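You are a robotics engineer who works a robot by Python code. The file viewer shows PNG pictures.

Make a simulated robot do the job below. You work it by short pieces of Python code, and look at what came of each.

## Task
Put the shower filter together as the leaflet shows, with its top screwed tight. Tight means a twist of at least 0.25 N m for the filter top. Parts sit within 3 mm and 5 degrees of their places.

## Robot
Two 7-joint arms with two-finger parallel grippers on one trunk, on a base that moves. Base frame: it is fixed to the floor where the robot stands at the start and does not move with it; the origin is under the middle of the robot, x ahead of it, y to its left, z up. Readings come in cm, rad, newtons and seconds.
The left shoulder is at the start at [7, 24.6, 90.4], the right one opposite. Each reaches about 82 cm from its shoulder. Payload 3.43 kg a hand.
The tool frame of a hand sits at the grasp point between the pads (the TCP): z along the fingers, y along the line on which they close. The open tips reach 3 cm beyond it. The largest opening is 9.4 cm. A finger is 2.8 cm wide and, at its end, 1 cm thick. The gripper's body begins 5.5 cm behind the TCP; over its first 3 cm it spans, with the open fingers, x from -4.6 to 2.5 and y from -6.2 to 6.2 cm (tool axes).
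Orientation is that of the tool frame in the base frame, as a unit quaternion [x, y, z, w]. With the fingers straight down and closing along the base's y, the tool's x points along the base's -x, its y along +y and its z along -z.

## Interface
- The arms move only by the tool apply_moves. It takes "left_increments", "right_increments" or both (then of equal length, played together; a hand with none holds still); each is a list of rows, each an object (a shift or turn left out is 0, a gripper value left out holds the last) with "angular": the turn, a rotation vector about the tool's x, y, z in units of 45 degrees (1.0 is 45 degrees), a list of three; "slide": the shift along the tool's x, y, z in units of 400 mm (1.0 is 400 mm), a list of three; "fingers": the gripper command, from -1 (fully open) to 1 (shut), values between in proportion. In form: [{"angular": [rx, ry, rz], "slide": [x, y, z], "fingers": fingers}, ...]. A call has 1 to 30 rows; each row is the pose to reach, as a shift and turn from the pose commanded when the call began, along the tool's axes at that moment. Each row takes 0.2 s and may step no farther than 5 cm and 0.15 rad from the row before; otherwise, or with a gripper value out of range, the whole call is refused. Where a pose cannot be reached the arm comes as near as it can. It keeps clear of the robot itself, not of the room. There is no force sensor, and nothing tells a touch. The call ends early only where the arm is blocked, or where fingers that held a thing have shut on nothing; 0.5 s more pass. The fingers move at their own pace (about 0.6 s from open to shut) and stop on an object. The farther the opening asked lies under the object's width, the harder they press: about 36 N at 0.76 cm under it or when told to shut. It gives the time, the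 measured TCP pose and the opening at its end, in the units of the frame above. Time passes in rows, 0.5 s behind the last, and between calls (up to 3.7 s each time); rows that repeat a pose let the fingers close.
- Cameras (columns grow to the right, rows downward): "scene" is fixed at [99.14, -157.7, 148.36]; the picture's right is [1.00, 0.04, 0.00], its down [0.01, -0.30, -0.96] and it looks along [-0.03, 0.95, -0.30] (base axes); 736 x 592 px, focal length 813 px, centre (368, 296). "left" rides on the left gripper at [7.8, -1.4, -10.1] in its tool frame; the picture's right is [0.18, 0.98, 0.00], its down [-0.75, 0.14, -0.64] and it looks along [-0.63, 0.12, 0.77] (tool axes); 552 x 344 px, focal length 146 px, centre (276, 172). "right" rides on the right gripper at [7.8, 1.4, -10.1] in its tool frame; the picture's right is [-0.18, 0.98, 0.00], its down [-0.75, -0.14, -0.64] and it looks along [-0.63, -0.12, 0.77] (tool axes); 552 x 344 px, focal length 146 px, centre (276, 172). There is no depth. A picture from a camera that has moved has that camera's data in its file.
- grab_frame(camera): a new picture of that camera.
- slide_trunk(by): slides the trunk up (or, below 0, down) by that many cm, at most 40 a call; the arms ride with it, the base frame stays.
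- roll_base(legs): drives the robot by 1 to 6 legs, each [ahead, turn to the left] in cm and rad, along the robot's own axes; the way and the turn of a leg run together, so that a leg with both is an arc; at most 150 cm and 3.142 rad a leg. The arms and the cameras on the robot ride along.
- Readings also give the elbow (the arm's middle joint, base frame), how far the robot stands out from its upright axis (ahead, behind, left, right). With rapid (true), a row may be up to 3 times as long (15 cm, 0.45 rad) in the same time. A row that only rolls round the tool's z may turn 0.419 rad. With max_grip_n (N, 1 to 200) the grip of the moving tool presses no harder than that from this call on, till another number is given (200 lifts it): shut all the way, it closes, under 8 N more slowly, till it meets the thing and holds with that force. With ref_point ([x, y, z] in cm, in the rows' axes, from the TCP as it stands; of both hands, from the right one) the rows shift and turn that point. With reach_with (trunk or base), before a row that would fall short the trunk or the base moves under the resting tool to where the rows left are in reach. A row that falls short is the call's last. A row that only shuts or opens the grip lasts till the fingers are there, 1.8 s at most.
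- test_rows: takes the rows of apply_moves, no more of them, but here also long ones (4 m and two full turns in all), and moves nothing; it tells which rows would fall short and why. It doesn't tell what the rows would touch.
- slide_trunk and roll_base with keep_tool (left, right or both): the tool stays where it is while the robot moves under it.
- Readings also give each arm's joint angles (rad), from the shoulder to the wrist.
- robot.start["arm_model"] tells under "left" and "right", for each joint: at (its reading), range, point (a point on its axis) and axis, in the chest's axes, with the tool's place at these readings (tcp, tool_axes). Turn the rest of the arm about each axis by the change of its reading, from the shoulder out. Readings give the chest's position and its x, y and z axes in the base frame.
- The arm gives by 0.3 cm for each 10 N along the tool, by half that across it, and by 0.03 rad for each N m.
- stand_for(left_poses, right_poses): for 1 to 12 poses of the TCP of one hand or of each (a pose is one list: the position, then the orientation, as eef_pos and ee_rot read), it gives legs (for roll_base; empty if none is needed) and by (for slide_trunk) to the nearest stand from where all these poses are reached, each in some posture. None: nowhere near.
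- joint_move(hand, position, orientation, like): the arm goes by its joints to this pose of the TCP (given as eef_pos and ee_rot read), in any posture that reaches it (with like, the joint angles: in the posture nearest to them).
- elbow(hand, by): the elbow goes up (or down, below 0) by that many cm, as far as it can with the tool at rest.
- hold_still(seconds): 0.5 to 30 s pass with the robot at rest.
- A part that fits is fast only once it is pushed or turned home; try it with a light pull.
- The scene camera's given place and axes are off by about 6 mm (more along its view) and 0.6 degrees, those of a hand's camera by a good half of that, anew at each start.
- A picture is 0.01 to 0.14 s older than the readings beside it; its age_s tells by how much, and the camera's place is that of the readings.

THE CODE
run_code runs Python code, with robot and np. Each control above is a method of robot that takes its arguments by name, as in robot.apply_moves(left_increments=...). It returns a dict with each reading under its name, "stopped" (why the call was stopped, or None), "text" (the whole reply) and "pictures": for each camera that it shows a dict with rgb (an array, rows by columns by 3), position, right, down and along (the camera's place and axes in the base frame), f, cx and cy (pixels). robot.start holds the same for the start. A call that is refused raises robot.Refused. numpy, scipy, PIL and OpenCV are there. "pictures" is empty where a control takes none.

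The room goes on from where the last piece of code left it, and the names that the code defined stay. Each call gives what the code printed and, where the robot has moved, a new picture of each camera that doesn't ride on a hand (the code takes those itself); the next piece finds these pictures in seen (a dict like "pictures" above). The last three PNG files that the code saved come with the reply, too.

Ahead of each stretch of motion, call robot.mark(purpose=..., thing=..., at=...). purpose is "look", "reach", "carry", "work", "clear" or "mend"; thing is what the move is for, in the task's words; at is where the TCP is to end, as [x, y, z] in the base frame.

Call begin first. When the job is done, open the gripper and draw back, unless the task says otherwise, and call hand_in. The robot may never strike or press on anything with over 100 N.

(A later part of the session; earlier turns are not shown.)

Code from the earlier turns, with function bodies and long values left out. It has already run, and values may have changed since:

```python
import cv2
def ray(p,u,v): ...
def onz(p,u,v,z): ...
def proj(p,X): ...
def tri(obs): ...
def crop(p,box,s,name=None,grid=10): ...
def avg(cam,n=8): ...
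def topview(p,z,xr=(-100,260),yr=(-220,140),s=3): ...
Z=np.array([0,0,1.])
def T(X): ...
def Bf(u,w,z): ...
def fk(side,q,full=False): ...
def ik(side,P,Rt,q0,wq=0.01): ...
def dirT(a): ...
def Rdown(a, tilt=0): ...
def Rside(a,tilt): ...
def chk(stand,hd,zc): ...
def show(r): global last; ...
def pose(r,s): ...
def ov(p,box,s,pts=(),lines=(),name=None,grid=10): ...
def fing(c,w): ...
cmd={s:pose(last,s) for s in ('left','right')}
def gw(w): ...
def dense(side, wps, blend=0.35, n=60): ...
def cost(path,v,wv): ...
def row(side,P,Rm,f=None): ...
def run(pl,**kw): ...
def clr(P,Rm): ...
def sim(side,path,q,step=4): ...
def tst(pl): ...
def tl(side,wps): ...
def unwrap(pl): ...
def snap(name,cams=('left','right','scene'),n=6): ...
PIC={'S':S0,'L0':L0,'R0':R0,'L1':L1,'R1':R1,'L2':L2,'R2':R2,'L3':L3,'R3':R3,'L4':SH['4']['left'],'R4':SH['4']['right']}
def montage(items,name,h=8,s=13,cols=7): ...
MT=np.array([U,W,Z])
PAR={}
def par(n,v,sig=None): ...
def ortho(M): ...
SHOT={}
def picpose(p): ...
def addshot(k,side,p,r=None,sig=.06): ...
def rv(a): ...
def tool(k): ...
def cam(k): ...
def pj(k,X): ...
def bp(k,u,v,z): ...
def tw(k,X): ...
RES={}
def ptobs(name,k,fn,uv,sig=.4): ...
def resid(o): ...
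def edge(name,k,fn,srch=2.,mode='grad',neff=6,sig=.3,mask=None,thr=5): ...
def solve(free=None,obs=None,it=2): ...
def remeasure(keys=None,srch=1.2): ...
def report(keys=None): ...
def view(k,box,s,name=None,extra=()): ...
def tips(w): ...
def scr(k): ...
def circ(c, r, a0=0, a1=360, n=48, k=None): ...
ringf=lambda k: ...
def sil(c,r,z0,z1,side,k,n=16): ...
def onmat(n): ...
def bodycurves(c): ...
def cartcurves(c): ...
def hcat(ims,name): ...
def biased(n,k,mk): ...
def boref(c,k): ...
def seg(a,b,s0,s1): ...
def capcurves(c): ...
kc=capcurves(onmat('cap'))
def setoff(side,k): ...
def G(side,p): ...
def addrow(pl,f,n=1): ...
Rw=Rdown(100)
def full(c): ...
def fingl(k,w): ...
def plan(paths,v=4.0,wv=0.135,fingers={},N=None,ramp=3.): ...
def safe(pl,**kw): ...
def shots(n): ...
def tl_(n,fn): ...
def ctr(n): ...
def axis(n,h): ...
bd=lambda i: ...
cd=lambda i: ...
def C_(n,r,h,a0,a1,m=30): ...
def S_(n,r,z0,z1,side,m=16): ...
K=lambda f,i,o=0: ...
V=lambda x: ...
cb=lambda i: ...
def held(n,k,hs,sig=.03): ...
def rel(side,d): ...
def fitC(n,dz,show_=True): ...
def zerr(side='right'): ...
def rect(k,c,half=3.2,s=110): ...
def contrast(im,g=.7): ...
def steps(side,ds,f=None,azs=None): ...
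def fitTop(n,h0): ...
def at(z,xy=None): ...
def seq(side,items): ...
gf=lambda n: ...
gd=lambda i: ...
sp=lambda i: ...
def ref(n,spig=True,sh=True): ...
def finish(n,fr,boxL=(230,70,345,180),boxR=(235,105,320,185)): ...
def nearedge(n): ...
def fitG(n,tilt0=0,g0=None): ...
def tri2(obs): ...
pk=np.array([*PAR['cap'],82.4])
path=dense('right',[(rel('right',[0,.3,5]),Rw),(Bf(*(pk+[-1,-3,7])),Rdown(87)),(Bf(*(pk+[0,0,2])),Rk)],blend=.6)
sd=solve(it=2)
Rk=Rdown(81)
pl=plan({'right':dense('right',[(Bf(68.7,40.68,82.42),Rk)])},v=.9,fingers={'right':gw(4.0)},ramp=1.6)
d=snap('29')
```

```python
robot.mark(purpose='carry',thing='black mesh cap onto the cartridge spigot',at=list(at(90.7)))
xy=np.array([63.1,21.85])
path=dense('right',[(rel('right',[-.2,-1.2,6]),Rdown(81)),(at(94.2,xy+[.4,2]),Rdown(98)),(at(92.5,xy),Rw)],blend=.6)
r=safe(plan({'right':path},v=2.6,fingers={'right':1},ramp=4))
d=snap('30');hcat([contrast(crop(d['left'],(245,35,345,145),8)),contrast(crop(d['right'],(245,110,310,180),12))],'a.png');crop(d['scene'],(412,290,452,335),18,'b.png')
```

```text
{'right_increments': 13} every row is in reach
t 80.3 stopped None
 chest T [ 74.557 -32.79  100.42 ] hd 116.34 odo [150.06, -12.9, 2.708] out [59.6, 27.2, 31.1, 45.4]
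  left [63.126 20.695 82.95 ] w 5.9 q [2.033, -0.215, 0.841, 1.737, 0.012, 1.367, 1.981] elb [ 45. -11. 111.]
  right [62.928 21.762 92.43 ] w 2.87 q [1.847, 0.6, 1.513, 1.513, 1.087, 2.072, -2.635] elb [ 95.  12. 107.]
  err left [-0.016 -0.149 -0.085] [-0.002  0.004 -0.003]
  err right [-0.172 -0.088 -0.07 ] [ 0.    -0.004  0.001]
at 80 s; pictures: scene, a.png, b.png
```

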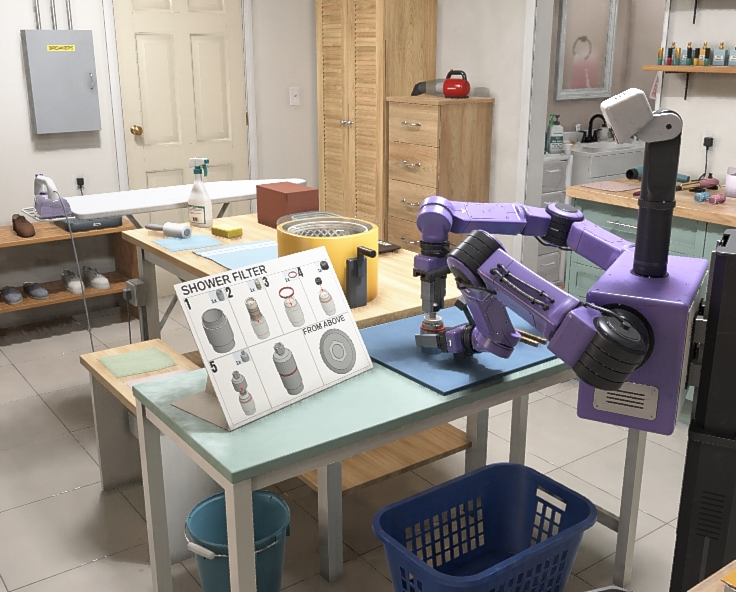

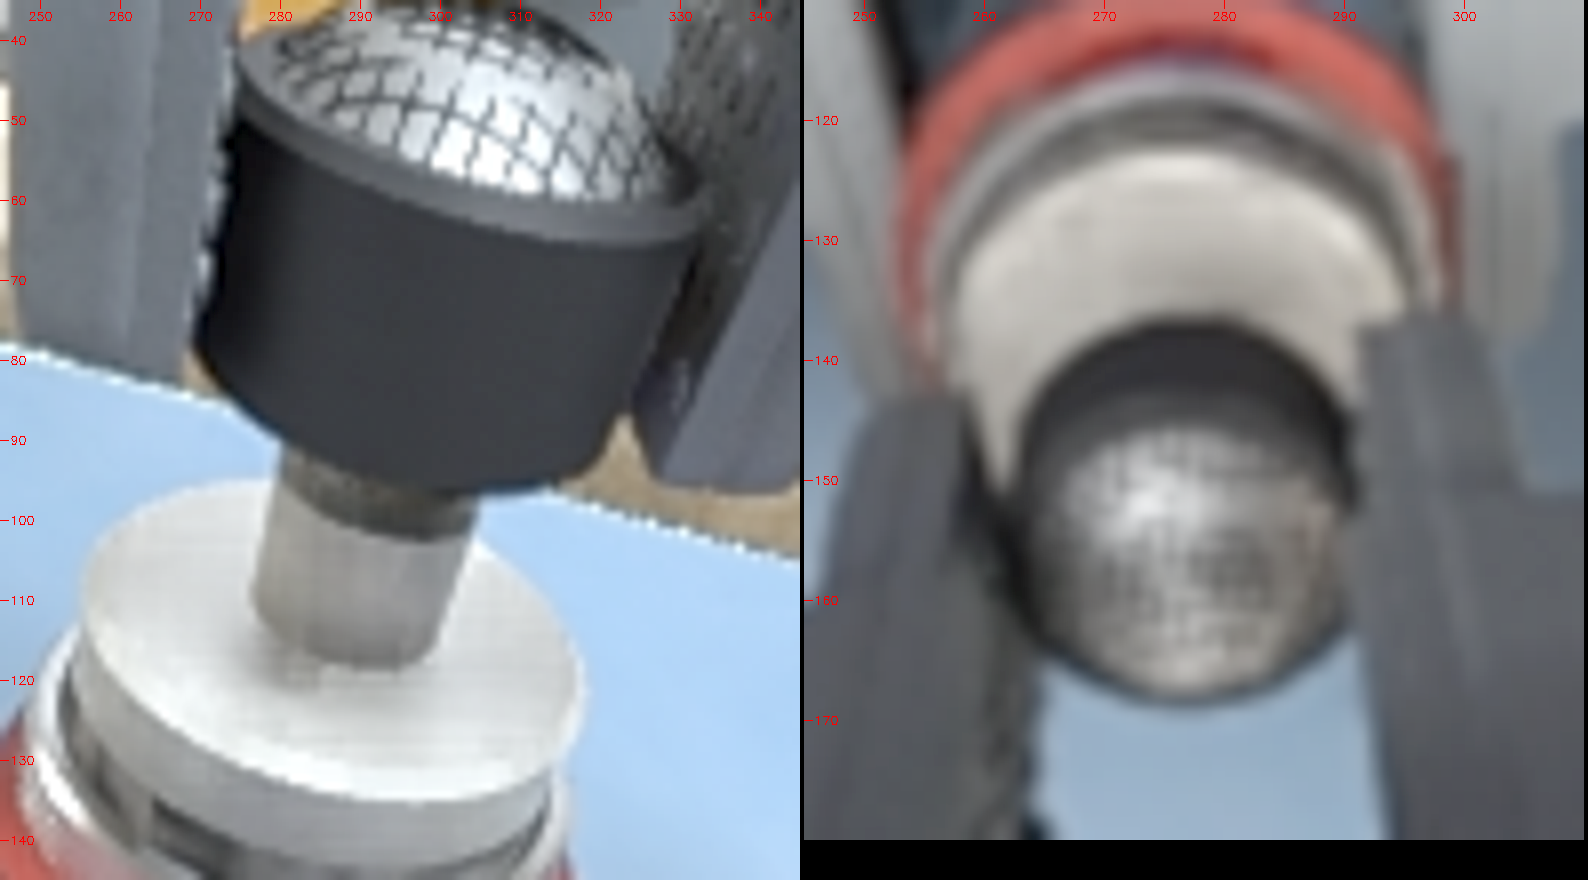

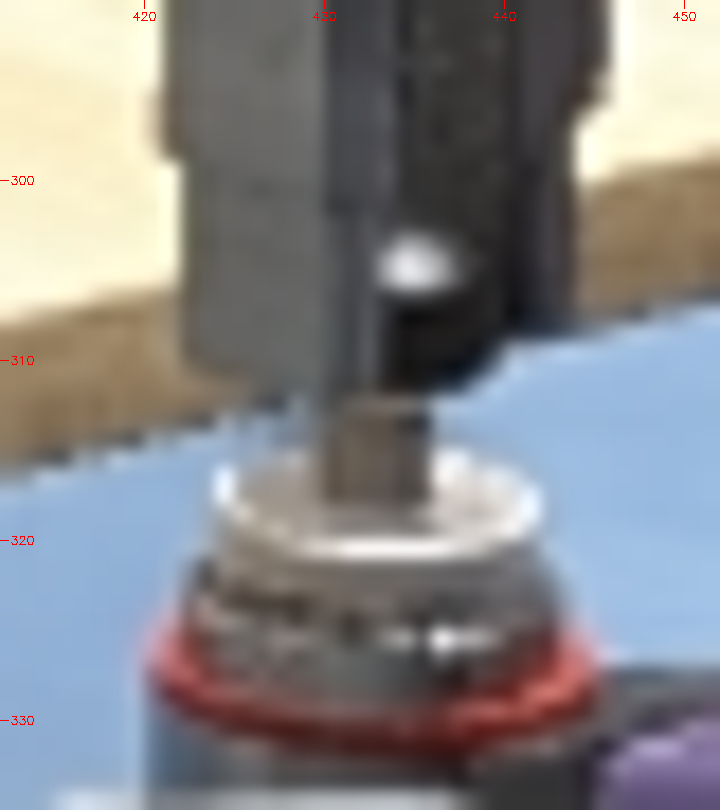

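```python
par('ch',[2.1,-.13],[.02,.1]);ch=lambda i:PAR['ch'][i];par('kk',[1.45,1.5],[.02,.2]);kk=lambda i:PAR['kk'][i]
def cartref(n,Cn,spR=False):
    L,Rr='L'+n,'R'+n
    edge('spb',L,C_(Cn,K(sp,0),V(0),-80,80),2,neff=4)
    edge('far1',L,C_(Cn,K(sp,3),V(-.03),75,120),2,neff=2);edge('far2',L,C_(Cn,K(sp,3),V(-.03),225,285),2,neff=2)
    for k in(L,Rr): edge('chn',k,C_(Cn,K(ch,0),K(ch,1),-65,65),1.5)
    if spR: edge('spb',Rr,C_(Cn,K(sp,0),V(0),-80,80),2,neff=4);edge('Ctop',Rr,C_(Cn,K(ch,0),K(ch,1),100,260),2,neff=4)
def fitK(n,free=()):
    shots(n);L,Rr='L'+n,'R'+n;Cn,Kn='C'+n,'K'+n
    PAR['sh_'+L]=np.r_[tool('L17')[0]-SHOT[L][1],PAR['sh_L17'][3:]]
    par(Cn,PAR['C17'],[.1,.1,.05,.005,.005]);cartref(n,Cn)
    par(Kn,np.r_[tw(Rr,[-.1,0,3.28])[0],0,0],[.3,.3,.1,.01,.015])
    for k in(L,Rr): edge('Kb',k,C_(Kn,K(kk,0),V(0),-75,75),3)
    edge('Kt',L,C_(Kn,K(kk,0),K(kk,1),-75,75),3,neff=4,thr=3);edge('Kt',Rr,C_(Kn,K(kk,0),K(kk,1),125,235),2,neff=4)
    sd=finish(n,[Cn,Kn,'sh_'+L,'sh_'+Rr]+list(free),(245,35,345,145),(245,105,320,180))
    dlt=axis(Kn,0)-axis(Cn,sp(1));P,Rt=tool(Rr)
    print('cap bottom - spigot top',dlt,'tilt',PAR[Kn][3:],'in tool',Rt.T@(PAR[Kn][:3]-P),'ch',PAR['ch'],'kk',PAR['kk'],'tcp',P,'cart',PAR[Cn]);return dlt
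cartref('17','C17',True);finish('17',['C17','sh_L17','sh_R17','ch','sp']);print(PAR['ch'],PAR['sp'],PAR['C17'])
dl=fitK('30',['kk'])
hcat([view('S30',(418,300,448,330),24,extra=[C_('K30',K(kk,0),V(0),-90,90)('S30'),C_('C30',K(sp,0),V(0),-90,90)('S30'),C_('C30',K(ch,0),K(ch,1),-90,90)('S30')])],'b.png')
```

```text
spb@L17 n30 m0.18 s0.15; far1@L17 n30 m-0.11 s0.28; far2@L17 n30 m0.14 s0.29; chn@L17 n28 m0.02 s0.15; chn@R17 n27 m0.11 s0.20; spb@R17 n30 m-0.09 s0.09; Ctop@R17 n30 m0.16 s0.65; 
[ 2.132 -0.135] [0.76  1.35  0.66  1.986] [63.004 21.893 87.518  0.006 -0.007]
spb@L30 n29 m0.32 s0.18; far1@L30 n30 m-0.03 s0.23; far2@L30 n26 m0.15 s0.52; chn@L30 n30 m-0.11 s0.28; chn@R30 n30 m-0.01 s0.24; Kb@L30 n29 m0.01 s0.36; Kb@R30 n30 m-0.07 s0.13; Kt@L30 n18 m0.11 s0.56; Kt@R30 n30 m-0.10 s0.10; 
cap bottom - spigot top [-0.044 -0.14   0.396] tilt [-0.003  0.012] in tool [ 0.135 -0.014  3.318] ch [ 2.132 -0.135] kk [1.424 1.527] tcp [62.927 21.788 92.566] cart [62.997 21.823 87.501  0.007 -0.006]
at 80 s; pictures: a.png, b.png
```

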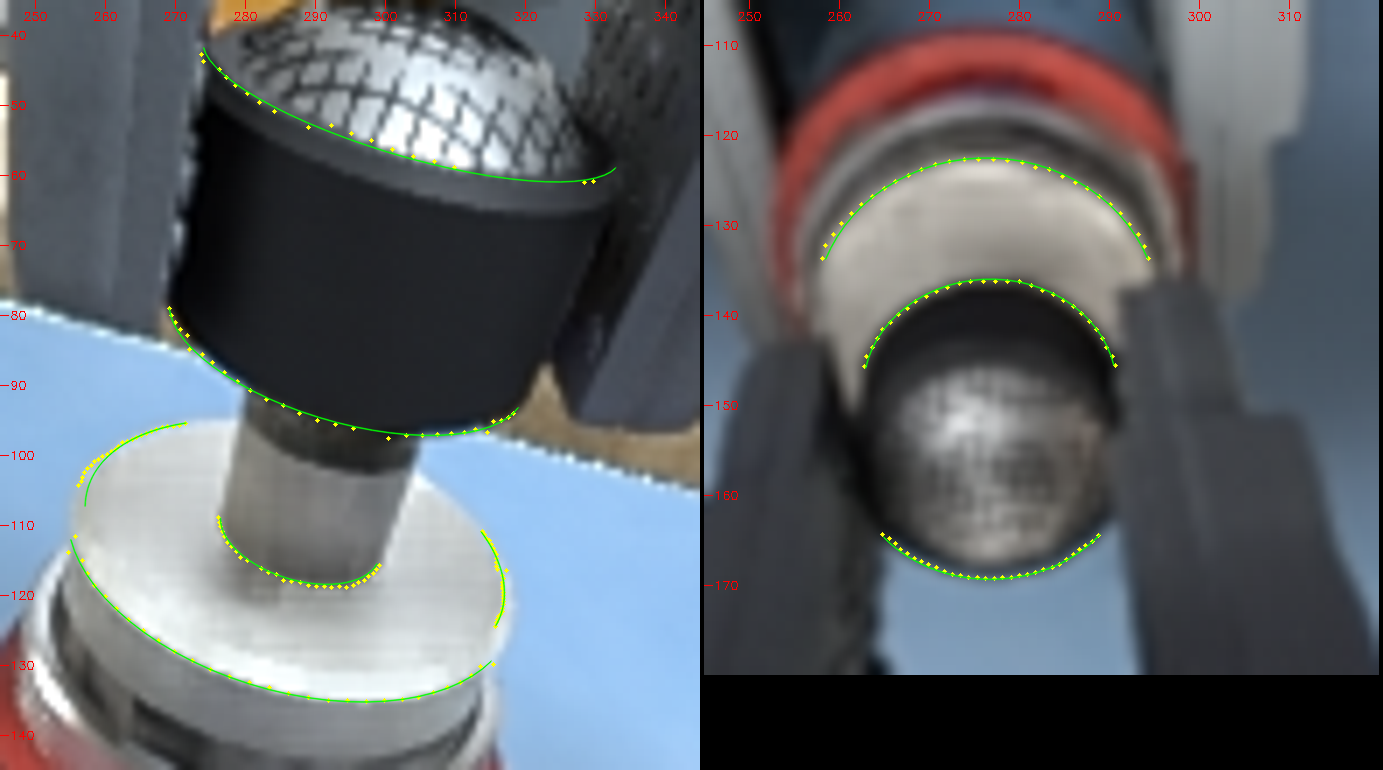

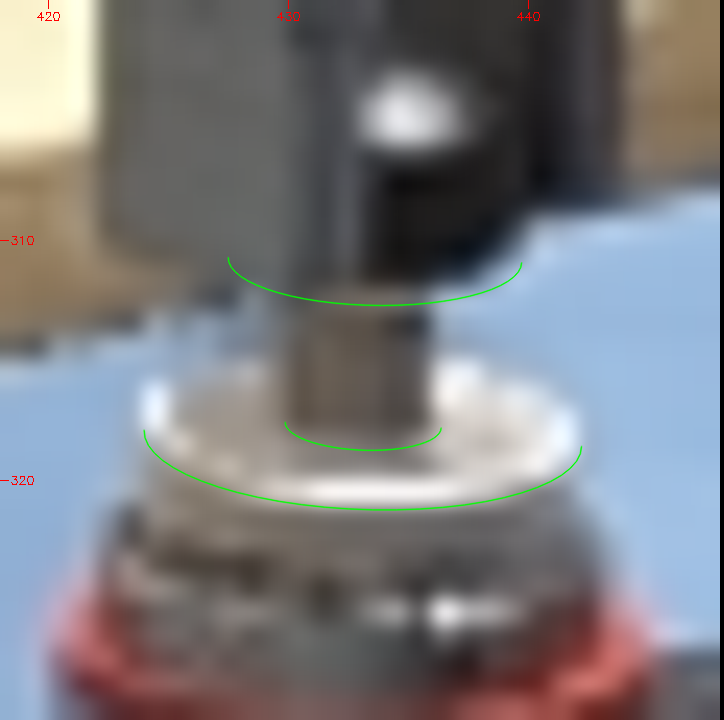

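```python
par('sp',[.775,1.19,.67,1.99],[.02,.01,.01,.05]);par('kk',[1.44,1.3,1.45],[.015,.2,.2])
def fitK(n,free=()):
    shots(n);L,Rr='L'+n,'R'+n;Cn,Kn='C'+n,'K'+n
    PAR['sh_'+L]=np.r_[tool('L17')[0]-SHOT[L][1],PAR['sh_L17'][3:]]
    par(Cn,PAR['C17'],[.1,.1,.05,.005,.005]);cartref(n,Cn)
    par(Kn,np.r_[tw(Rr,[.1,0,3.28])[0],0,0],[.3,.3,.1,.01,.01])
    for k in(L,Rr): edge('Kb',k,C_(Kn,K(kk,0,-.02),V(0),-75,75),3)
    solve([Kn],['Kb@'+L,'Kb@'+Rr],1)
    edge('Kt',L,C_(Kn,K(kk,0),K(kk,1),-70,70),2,neff=4,thr=3);edge('Kt',Rr,C_(Kn,K(kk,0,-.02),K(kk,2),125,235),2,neff=4)
    sd=finish(n,[Cn,Kn,'sh_'+L,'sh_'+Rr]+list(free),(245,35,345,145),(245,105,320,180))
    dlt=axis(Kn,0)-axis(Cn,sp(1));P,Rt=tool(Rr)
    print('cap bottom - spigot top',dlt,'tilt',PAR[Kn][3:],'in tool',Rt.T@(PAR[Kn][:3]-P),'ch',PAR['ch'],'kk',PAR['kk'],'tcp',P,'cart',PAR[Cn]);return dlt
dl=fitK('30',['kk'])
```

```text
spb@L30 n29 m0.11 s0.16; far1@L30 n30 m-0.12 s0.23; far2@L30 n26 m0.09 s0.54; chn@L30 n30 m-0.08 s0.27; chn@R30 n30 m0.07 s0.23; Kb@L30 n28 m-0.02 s0.33; Kb@R30 n30 m-0.03 s0.11; Kt@L30 n9 m-0.07 s0.40; Kt@R30 n30 m0.03 s0.11; 
cap bottom - spigot top [-0.035 -0.135  0.568] tilt [-0.013 -0.001] in tool [ 0.148 -0.016  3.25 ] ch [ 2.132 -0.135] kk [1.445 1.357 1.46 ] tcp [62.931 21.8   92.522] cart [62.998 21.817 87.514  0.007 -0.007]
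at 80 s; pictures: a.png
```

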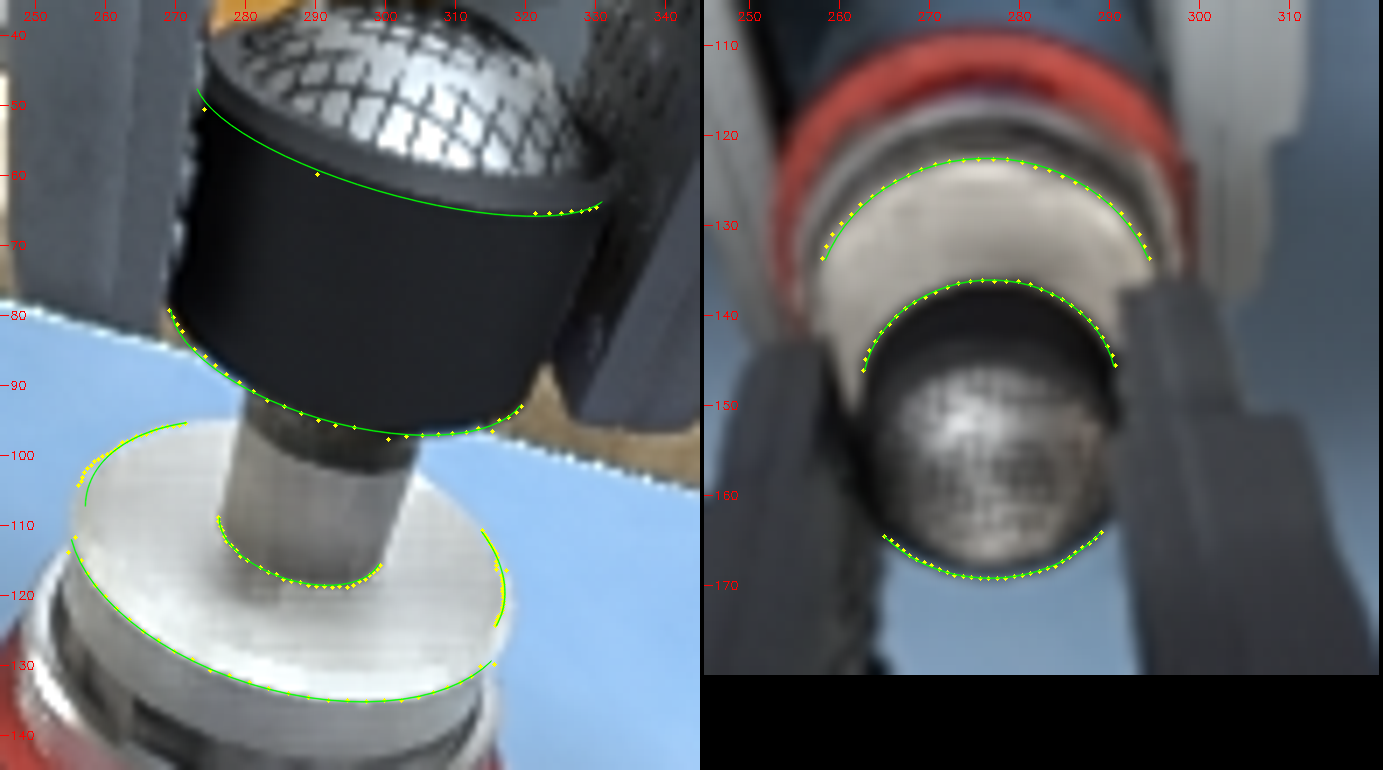

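```python
r=run(steps('right',[(.04,.11,-.2),(.05,.14,-.46)],1))
d=snap('31');dl=fitK('31')
```

```text
t 81.1 stopped None
 chest T [ 74.557 -32.79  100.42 ] hd 116.35 odo [150.06, -12.9, 2.708] out [59.7, 27.2, 31.1, 45.5]
  left [63.126 20.695 82.95 ] w 5.9 q [2.033, -0.215, 0.841, 1.737, 0.012, 1.367, 1.981] elb [ 45. -11. 111.]
  right [62.981 21.924 91.99 ] w 2.87 q [1.84, 0.604, 1.511, 1.515, 1.087, 2.063, -2.634] elb [ 95.  13. 107.]
  err left [-0.016 -0.149 -0.085] [-0.002  0.004 -0.003]
  err right [-0.169 -0.066 -0.05 ] [ 0.    -0.004  0.001]
spb@L31 n28 m0.20 s0.13; far1@L31 n30 m-0.02 s0.21; far2@L31 n25 m0.13 s0.42; chn@L31 n30 m-0.07 s0.24; chn@R31 n30 m0.04 s0.20; Kb@L31 n30 m0.12 s0.22; Kb@R31 n30 m-0.06 s0.11; Kt@L31 n29 m-0.06 s0.36; Kt@R31 n30 m-0.02 s0.11; 
cap bottom - spigot top [ 0.009 -0.067  0.186] tilt [-0.     0.003] in tool [ 0.169 -0.01   3.213] ch [ 2.132 -0.135] kk [1.445 1.357 1.46 ] tcp [62.966 21.928 92.098] cart [62.987 21.851 87.507  0.006 -0.006]
at 81 s; pictures: scene, a.png
```

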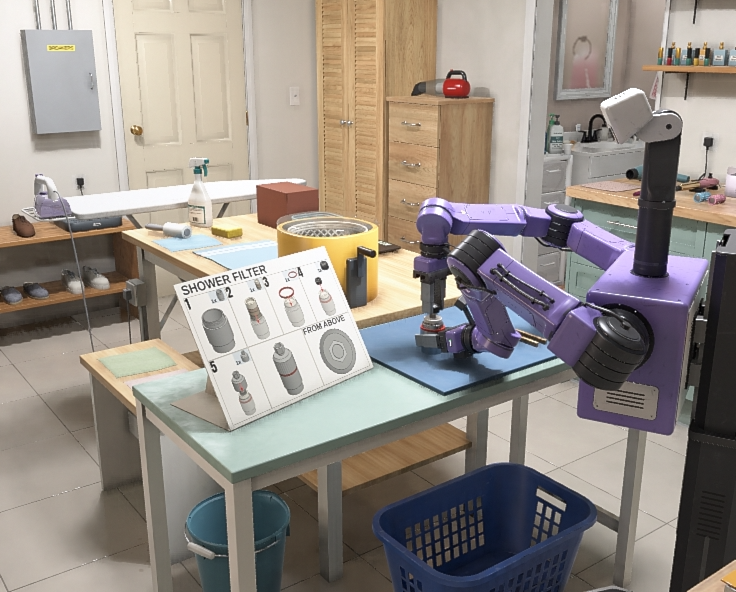

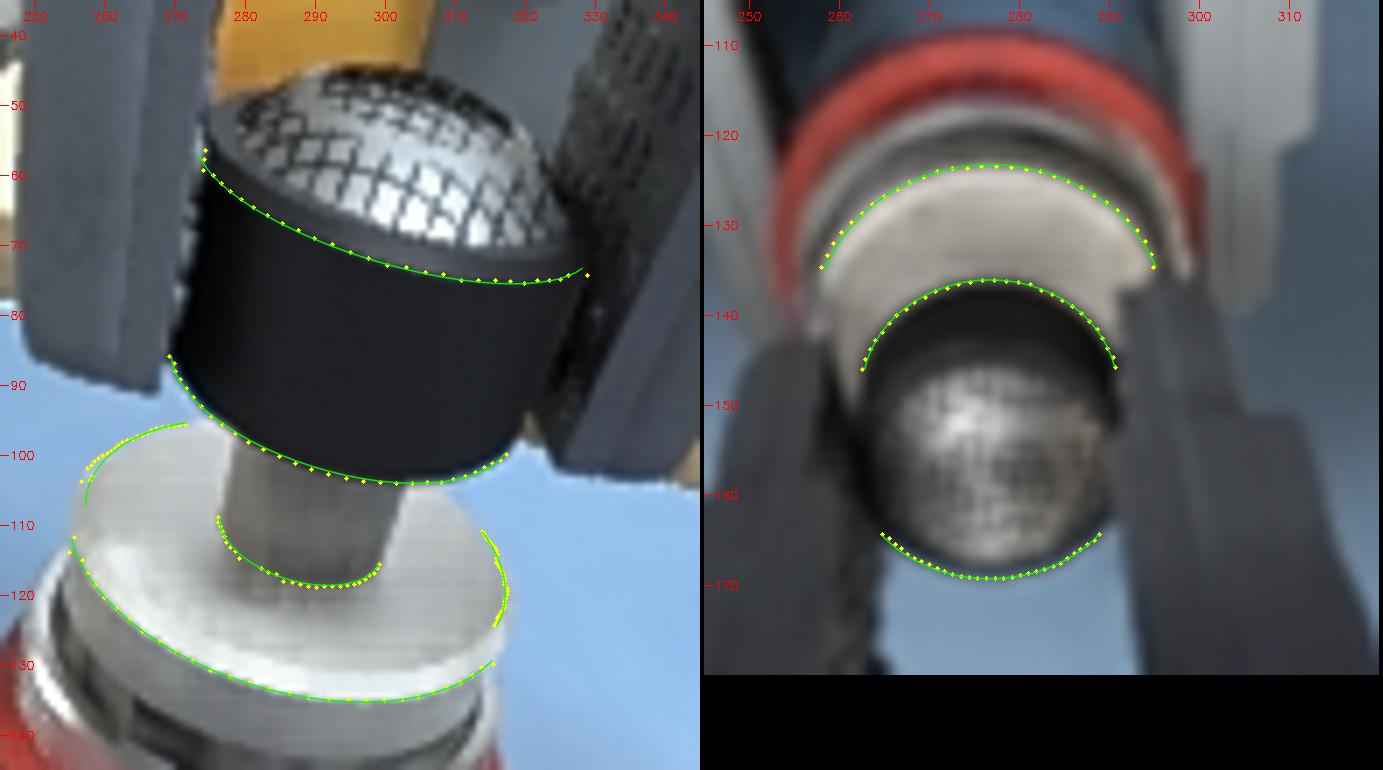

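```python
r=run(steps('right',[(0,.05,-.15),(0,.06,-.35),(0,.06,-.55)],1))
if zerr()<.12:
    robot.mark(purpose='work',thing='black mesh cap: press it home',at=list(rel('right',[0,0,-1.2])))
    r=run(steps('right',[(0,0,-.3),(0,0,-.6),(0,0,-.9),(0,0,-1.2)],1))
d=snap('32');dl=fitK('32')
```

```text
t 81.9 stopped None
 chest T [ 74.557 -32.854 100.43 ] hd 116.35 odo [150.06, -12.9, 2.708] out [59.7, 27.2, 31.1, 45.5]
  left [63.119 20.687 82.95 ] w 5.9 q [2.032, -0.215, 0.841, 1.735, 0.012, 1.367, 1.983] elb [ 45. -11. 111.]
  right [62.943 21.941 91.92 ] w 2.87 q [1.834, 0.604, 1.511, 1.517, 1.087, 2.056, -2.63] elb [ 95.  13. 107.]
  err left [-0.022 -0.157 -0.085] [ 0.     0.005 -0.006]
  err right [-0.207 -0.109  0.43 ] [-0.002 -0.006  0.001]
spb@L32 n30 m0.14 s0.21; far1@L32 n29 m0.10 s0.24; far2@L32 n20 m0.10 s0.53; chn@L32 n30 m-0.06 s0.26; chn@R32 n30 m-0.03 s0.24; Kb@L32 n30 m0.07 s0.20; Kb@R32 n30 m-0.03 s0.14; Kt@L32 n30 m-0.02 s0.27; Kt@R32 n30 m-0.01 s0.12; 
cap bottom - spigot top [ 0.011 -0.014 -0.009] tilt [0.004 0.002] in tool [ 0.157 -0.012  3.234] ch [ 2.132 -0.135] kk [1.445 1.357 1.46 ] tcp [62.928 21.946 91.934] cart [62.94  21.832 87.518  0.005 -0.007]
at 82 s; pictures: scene, a.png
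```

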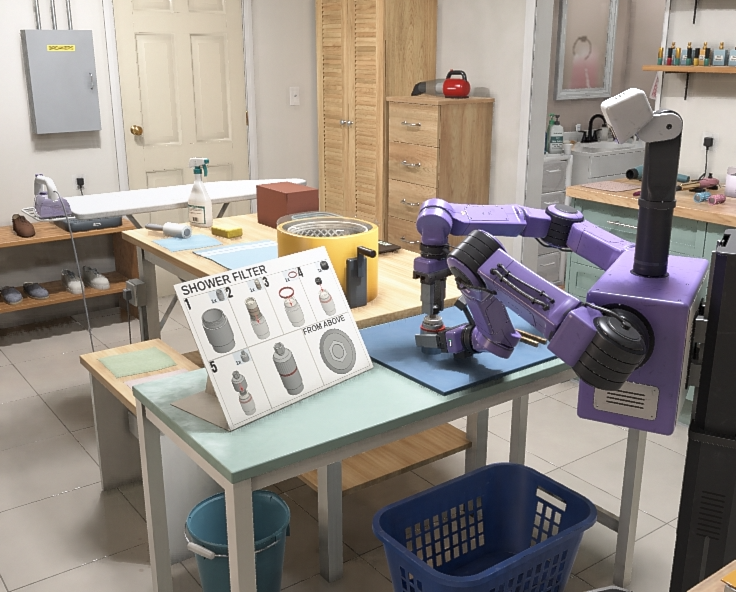

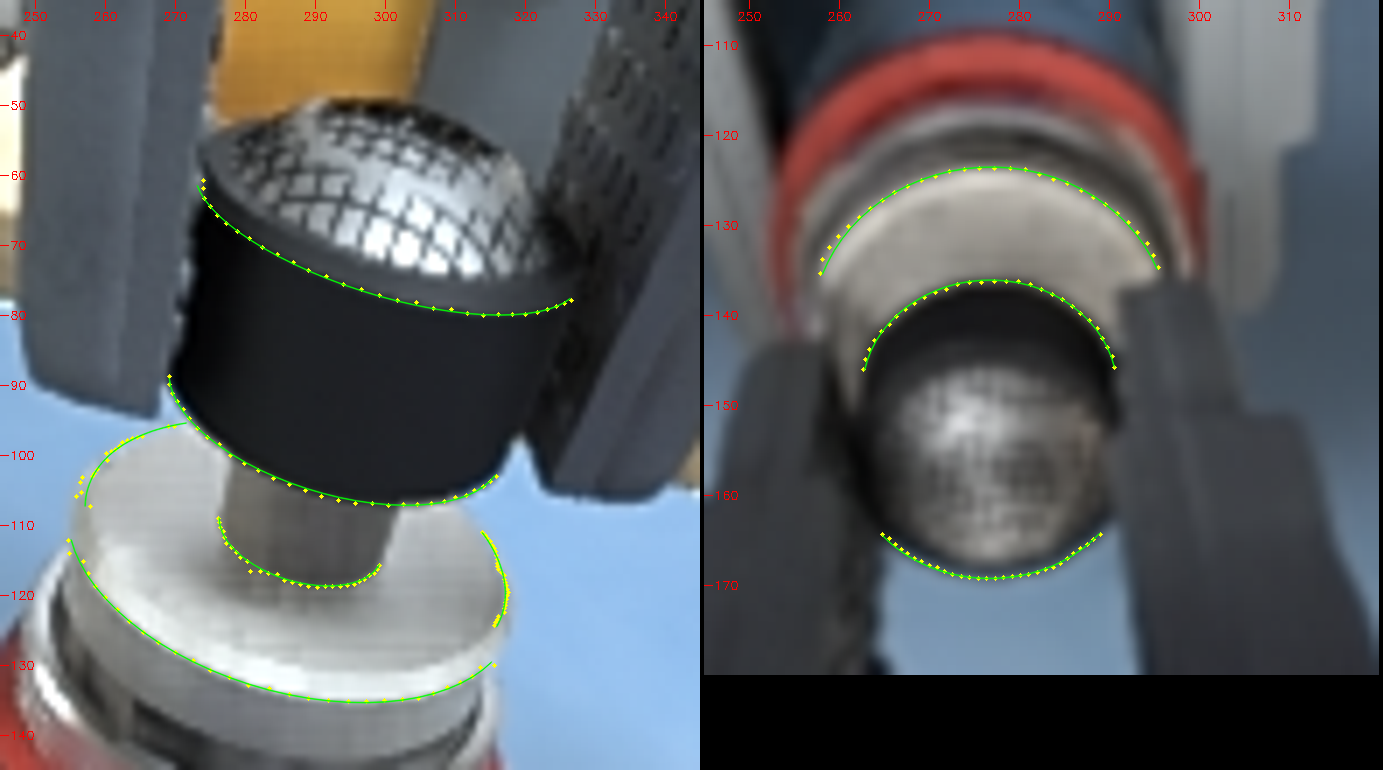

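```python
robot.mark(purpose='work',thing='black mesh cap: find the spigot and press it home',at=list(at(90.7)))
Pc=cmd['right'][0].copy();z0=last['right_eef_pos'][2]
def absr(ds,Rm=None): return seq('right',[(Pc+MT.T@np.array(d_),Rw if Rm is None else Rm,1) for d_ in ds])
r=run(absr([(0,.04,.27),(0,.11,.29),(-.03,.18,.29)]))
d=snap('33');dl=fitK('33')
```

```text
t 82.7 stopped None
 chest T [ 74.562 -32.832 100.42 ] hd 116.34 odo [150.06, -12.9, 2.708] out [59.9, 27.2, 31.1, 45.5]
  left [63.126 20.695 82.95 ] w 5.9 q [2.033, -0.215, 0.843, 1.735, 0.014, 1.365, 1.981] elb [ 45. -11. 111.]
  right [63.149 22.007 91.96 ] w 2.87 q [1.836, 0.604, 1.51, 1.508, 1.089, 2.058, -2.639] elb [ 95.  13. 107.]
  err left [-0.016 -0.149 -0.085] [ 0.003  0.001 -0.005]
  err right [ 0.029 -0.223  0.18 ] [-0.003 -0.003  0.001]
spb@L33 n30 m0.16 s0.18; far1@L33 n30 m-0.01 s0.22; far2@L33 n28 m0.13 s0.59; chn@L33 n30 m-0.09 s0.23; chn@R33 n30 m-0.01 s0.23; Kb@L33 n30 m0.04 s0.19; Kb@R33 n30 m-0.02 s0.14; Kt@L33 n29 m-0.07 s0.36; Kt@R33 n30 m0.01 s0.11; 
cap bottom - spigot top [ 0.051  0.108 -0.002] tilt [0.004 0.002] in tool [ 0.146 -0.015  3.255] ch [ 2.132 -0.135] kk [1.445 1.357 1.46 ] tcp [63.002 22.062 91.979] cart [62.974 21.83  87.535  0.006 -0.006]
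at 83 s; pictures: scene, a.png
```

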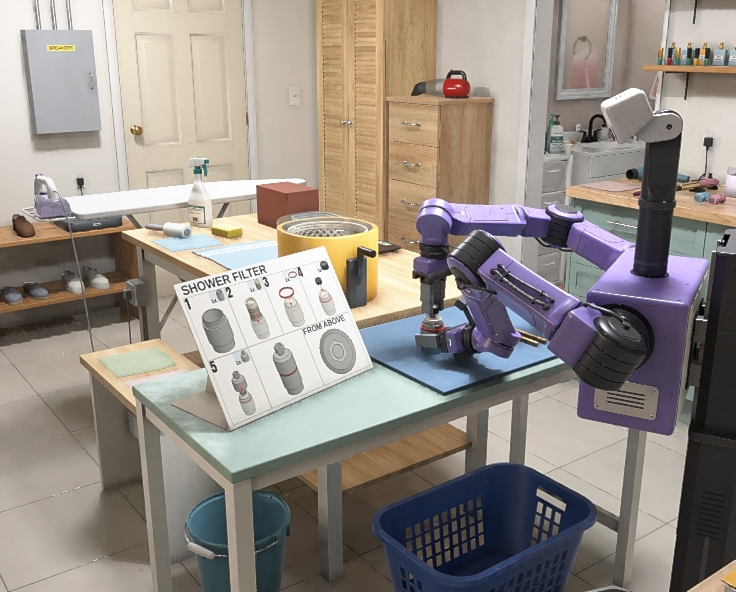

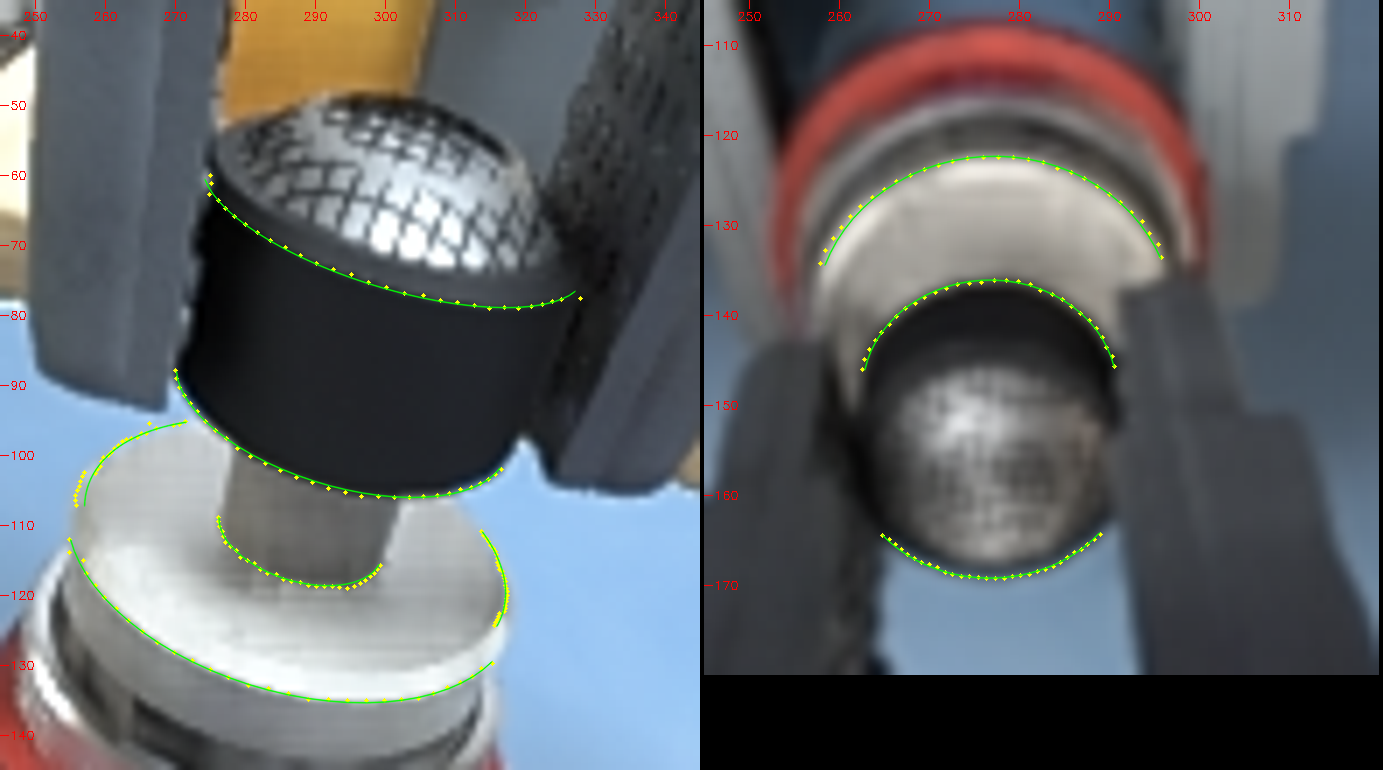

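```python
r=run(absr([(-.09,.13,.27),(-.11,.07,.26),(-.11,.01,.26),(-.10,-.05,.26)]))
d=snap('34');dl=fitK('34')
```

```text
t 83.6 stopped None
 chest T [ 74.567 -32.81  100.42 ] hd 116.34 odo [150.06, -12.9, 2.708] out [59.9, 27.2, 31.1, 45.5]
  left [63.119 20.687 82.94 ] w 5.9 q [2.033, -0.213, 0.841, 1.737, 0.01, 1.367, 1.983] elb [ 45. -11. 111.]
  right [63.101 21.994 91.96 ] w 2.87 q [1.838, 0.602, 1.51, 1.51, 1.087, 2.056, -2.635] elb [ 95.  12. 107.]
  err left [-0.022 -0.157 -0.095] [-0.003  0.003 -0.006]
  err right [ 0.051 -0.006  0.21 ] [ 0.    -0.004  0.003]
spb@L34 n30 m0.06 s0.15; far1@L34 n30 m-0.01 s0.20; far2@L34 n26 m0.03 s0.56; chn@L34 n30 m-0.10 s0.25; chn@R34 n30 m0.06 s0.21; Kb@L34 n30 m0.08 s0.23; Kb@R34 n30 m-0.00 s0.14; Kt@L34 n30 m-0.09 s0.33; Kt@R34 n30 m0.08 s0.12; 
cap bottom - spigot top [ 0.033  0.174 -0.003] tilt [0.002 0.001] in tool [ 0.15  -0.012  3.251] ch [ 2.132 -0.135] kk [1.445 1.357 1.46 ] tcp [62.99  22.111 91.975] cart [62.986 21.816 87.537  0.005 -0.007]
at 84 s; pictures: scene, a.png
```

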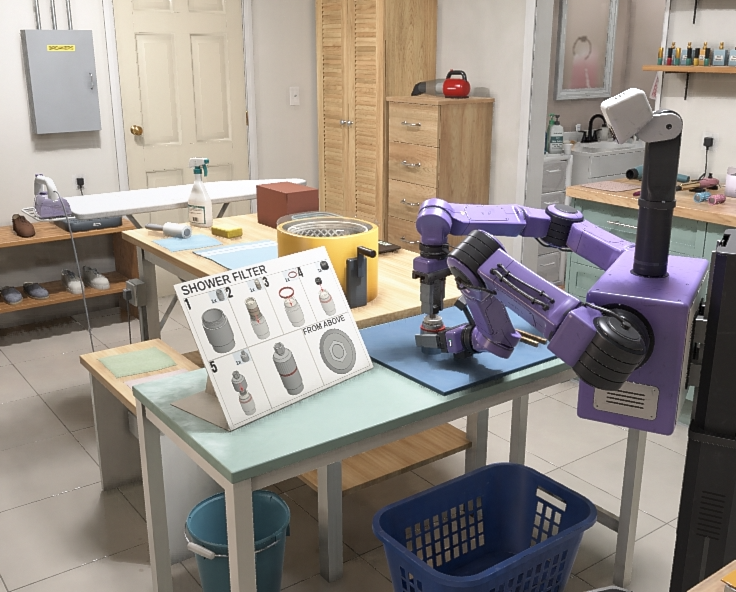

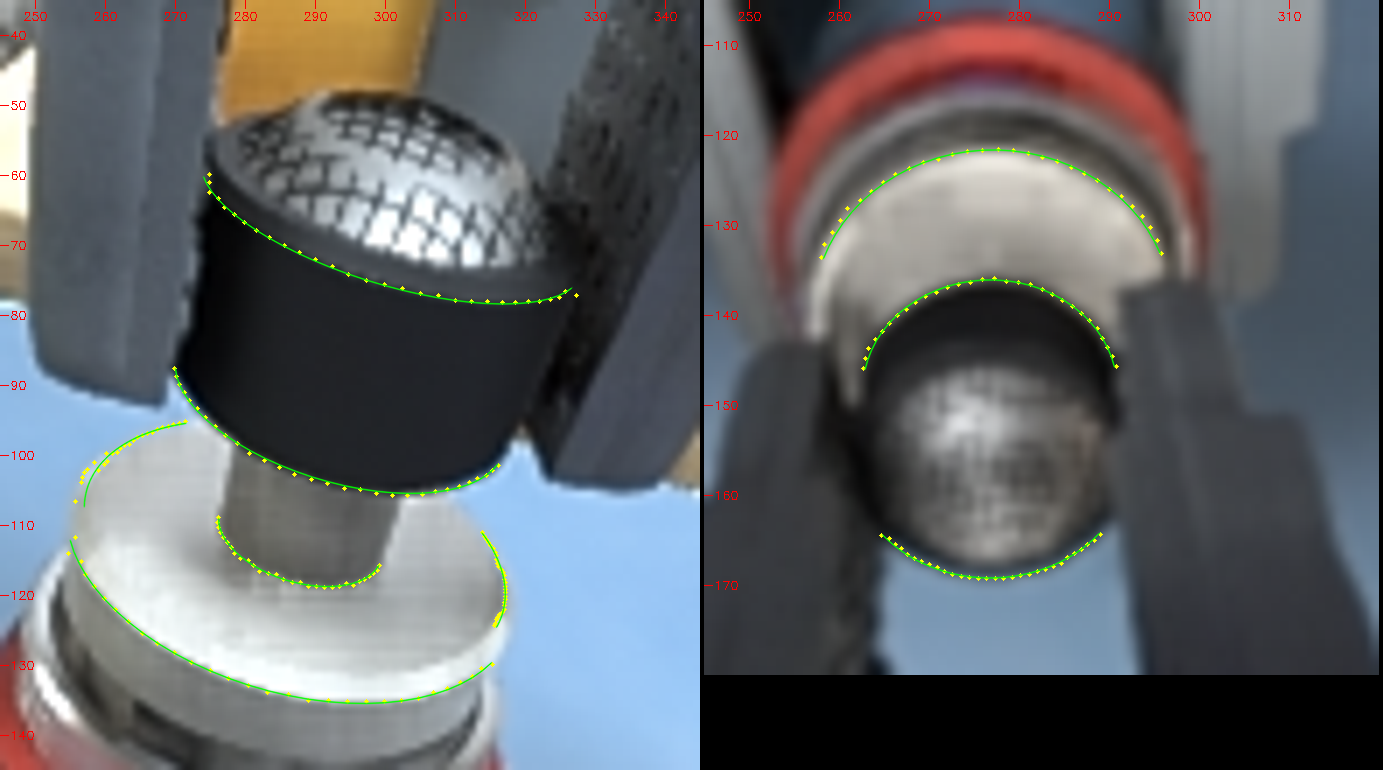

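```python
r=run(absr([(-.11,-.11,.27),(-.12,-.17,.27),(-.12,-.22,.27)]))
d=snap('35');dl=fitK('35')
if dl[2]>-.07 and dl[1]>-.08:
    r=run(absr([(-.12,-.27,.27),(-.12,-.31,.27),(-.12,-.35,.27)]))
    d=snap('36');dl=fitK('36')
```

```text
t 84.3 stopped None
 chest T [ 74.567 -32.81  100.42 ] hd 116.35 odo [150.06, -12.9, 2.708] out [59.7, 27.2, 31.1, 45.5]
  left [63.127 20.681 82.95 ] w 5.9 q [2.033, -0.215, 0.841, 1.737, 0.012, 1.367, 1.983] elb [ 45. -11. 111.]
  right [63.035 21.944 92.01 ] w 2.87 q [1.838, 0.604, 1.51, 1.517, 1.087, 2.056, -2.628] elb [ 95.  12. 107.]
  err left [-0.015 -0.163 -0.085] [-0.001  0.002 -0.006]
  err right [0.005 0.114 0.25 ] [ 0.002 -0.007  0.003]
spb@L35 n30 m0.09 s0.25; far1@L35 n30 m0.07 s0.25; far2@L35 n23 m0.02 s0.47; chn@L35 n30 m-0.09 s0.22; chn@R35 n30 m0.06 s0.26; Kb@L35 n30 m0.05 s0.23; Kb@R35 n30 m0.04 s0.16; Kt@L35 n30 m-0.10 s0.25; Kt@R35 n30 m0.09 s0.14; 
cap bottom - spigot top [0.014 0.048 0.001] tilt [ 0.002 -0.   ] in tool [ 0.131 -0.019  3.282] ch [ 2.132 -0.135] kk [1.445 1.357 1.46 ] tcp [62.956 21.946 92.024] cart [62.974 21.803 87.55   0.005 -0.006]
t 85.1 stopped None
 chest T [ 74.561 -32.818 100.42 ] hd 116.35 odo [150.06, -12.9, 2.708] out [59.6, 27.2, 31.1, 45.5]
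  left [63.127 20.681 82.95 ] w 5.9 q [2.033, -0.215, 0.841, 1.737, 0.012, 1.367, 1.983] elb [ 45. -11. 111.]
  right [63.015 21.807 91.97 ] w 2.87 q [1.838, 0.606, 1.511, 1.522, 1.087, 2.056, -2.627] elb [ 95.  13. 107.]
  err left [-0.015 -0.163 -0.085] [-0.001  0.002 -0.006]
  err right [-0.015  0.107  0.21 ] [ 0.002 -0.007  0.001]
spb@L36 n29 m0.08 s0.09; far1@L36 n28 m0.04 s0.32; far2@L36 n23 m-0.01 s0.54; chn@L36 n29 m-0.10 s0.25; chn@R36 n30 m0.00 s0.33; Kb@L36 n30 m0.05 s0.21; Kb@R36 n30 m-0.01 s0.16; Kt@L36 n30 m-0.00 s0.29; Kt@R36 n30 m0.01 s0.13; 
cap bottom - spigot top [ 0.002 -0.079 -0.011] tilt [0.002 0.001] in tool [ 0.141 -0.013  3.263] ch [ 2.132 -0.135] kk [1.445 1.357 1.46 ] tcp [62.966 21.833 91.983] cart [62.994 21.809 87.54   0.005 -0.007]
at 85 s; pictures: scene, a.png
```

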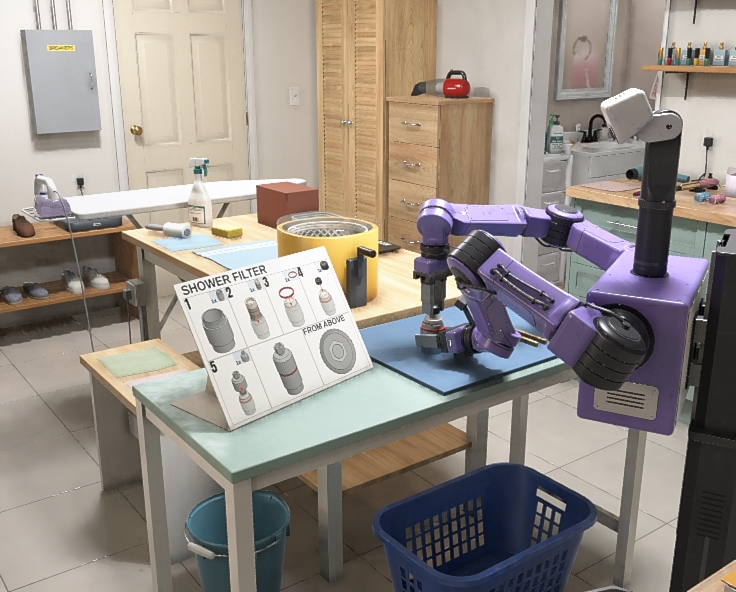

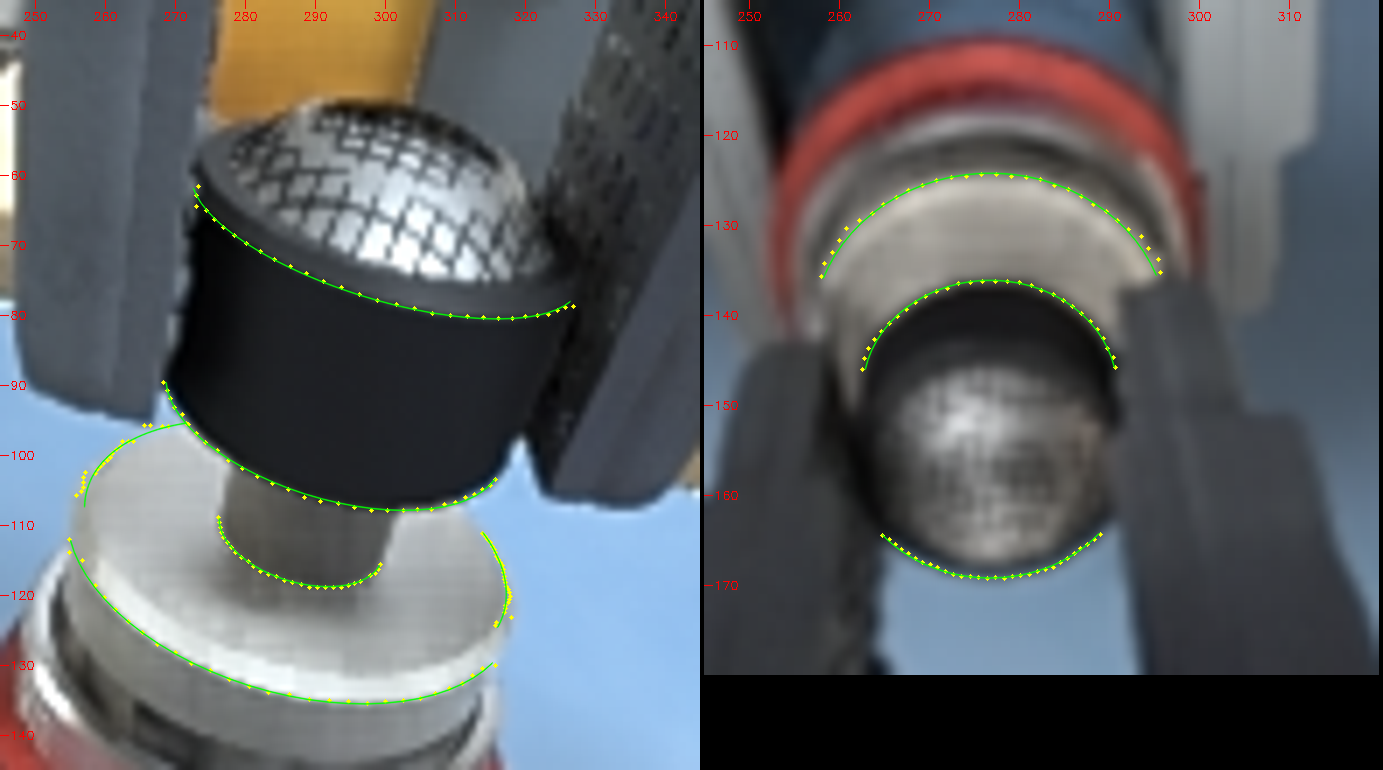

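```python
def bearing(k,uv):
    C,Rc,f,c=cam(k);d=np.c_[(np.array(uv)-c)/f,np.ones(len(uv))]@Rc.T;return np.arctan2(d[:,1],d[:,0])
def sideview(k,c,hw=2.6,z0=-1.0,z1=3.2,s=110):
    C=cam(k)[0];h=np.r_[c[:2]-C[:2],0];h/=np.linalg.norm(h);rt=np.cross(h,Z)
    X,Y=np.meshgrid(np.arange(-hw,hw,1/s),np.arange(z1,z0,-1/s));P=c+X[...,None]*rt+Y[...,None]*Z
    uv=(pj(k,P.reshape(-1,3))-.5).reshape(*X.shape,2).astype(np.float32);im=contrast(cv2.remap(PIC[k]['rgb'],uv[...,0],uv[...,1],cv2.INTER_CUBIC),.6)
    D=np.linalg.norm(c[:2]-C[:2])
    for r_,col in((.775,(0,255,0)),(1.445,(255,0,0)),(2.12,(255,255,0))):
        for sg in(-1,1):
            x=int(round((hw+sg*r_/np.sqrt(1-(r_/D)**2))*s));im[::4,x]=col
    return im
hcat([sideview(k+'36',PAR['C36'][:3]) for k in 'LS'],'a.png')
hcat([sideview('L30',PAR['C30'][:3]),sideview('S30',PAR['C30'][:3],hw=3.4),sideview('R36',PAR['C36'][:3],z0=-5,z1=5,s=90)],'b.png')
```

```text
at 85 s; pictures: a.png, b.png
```

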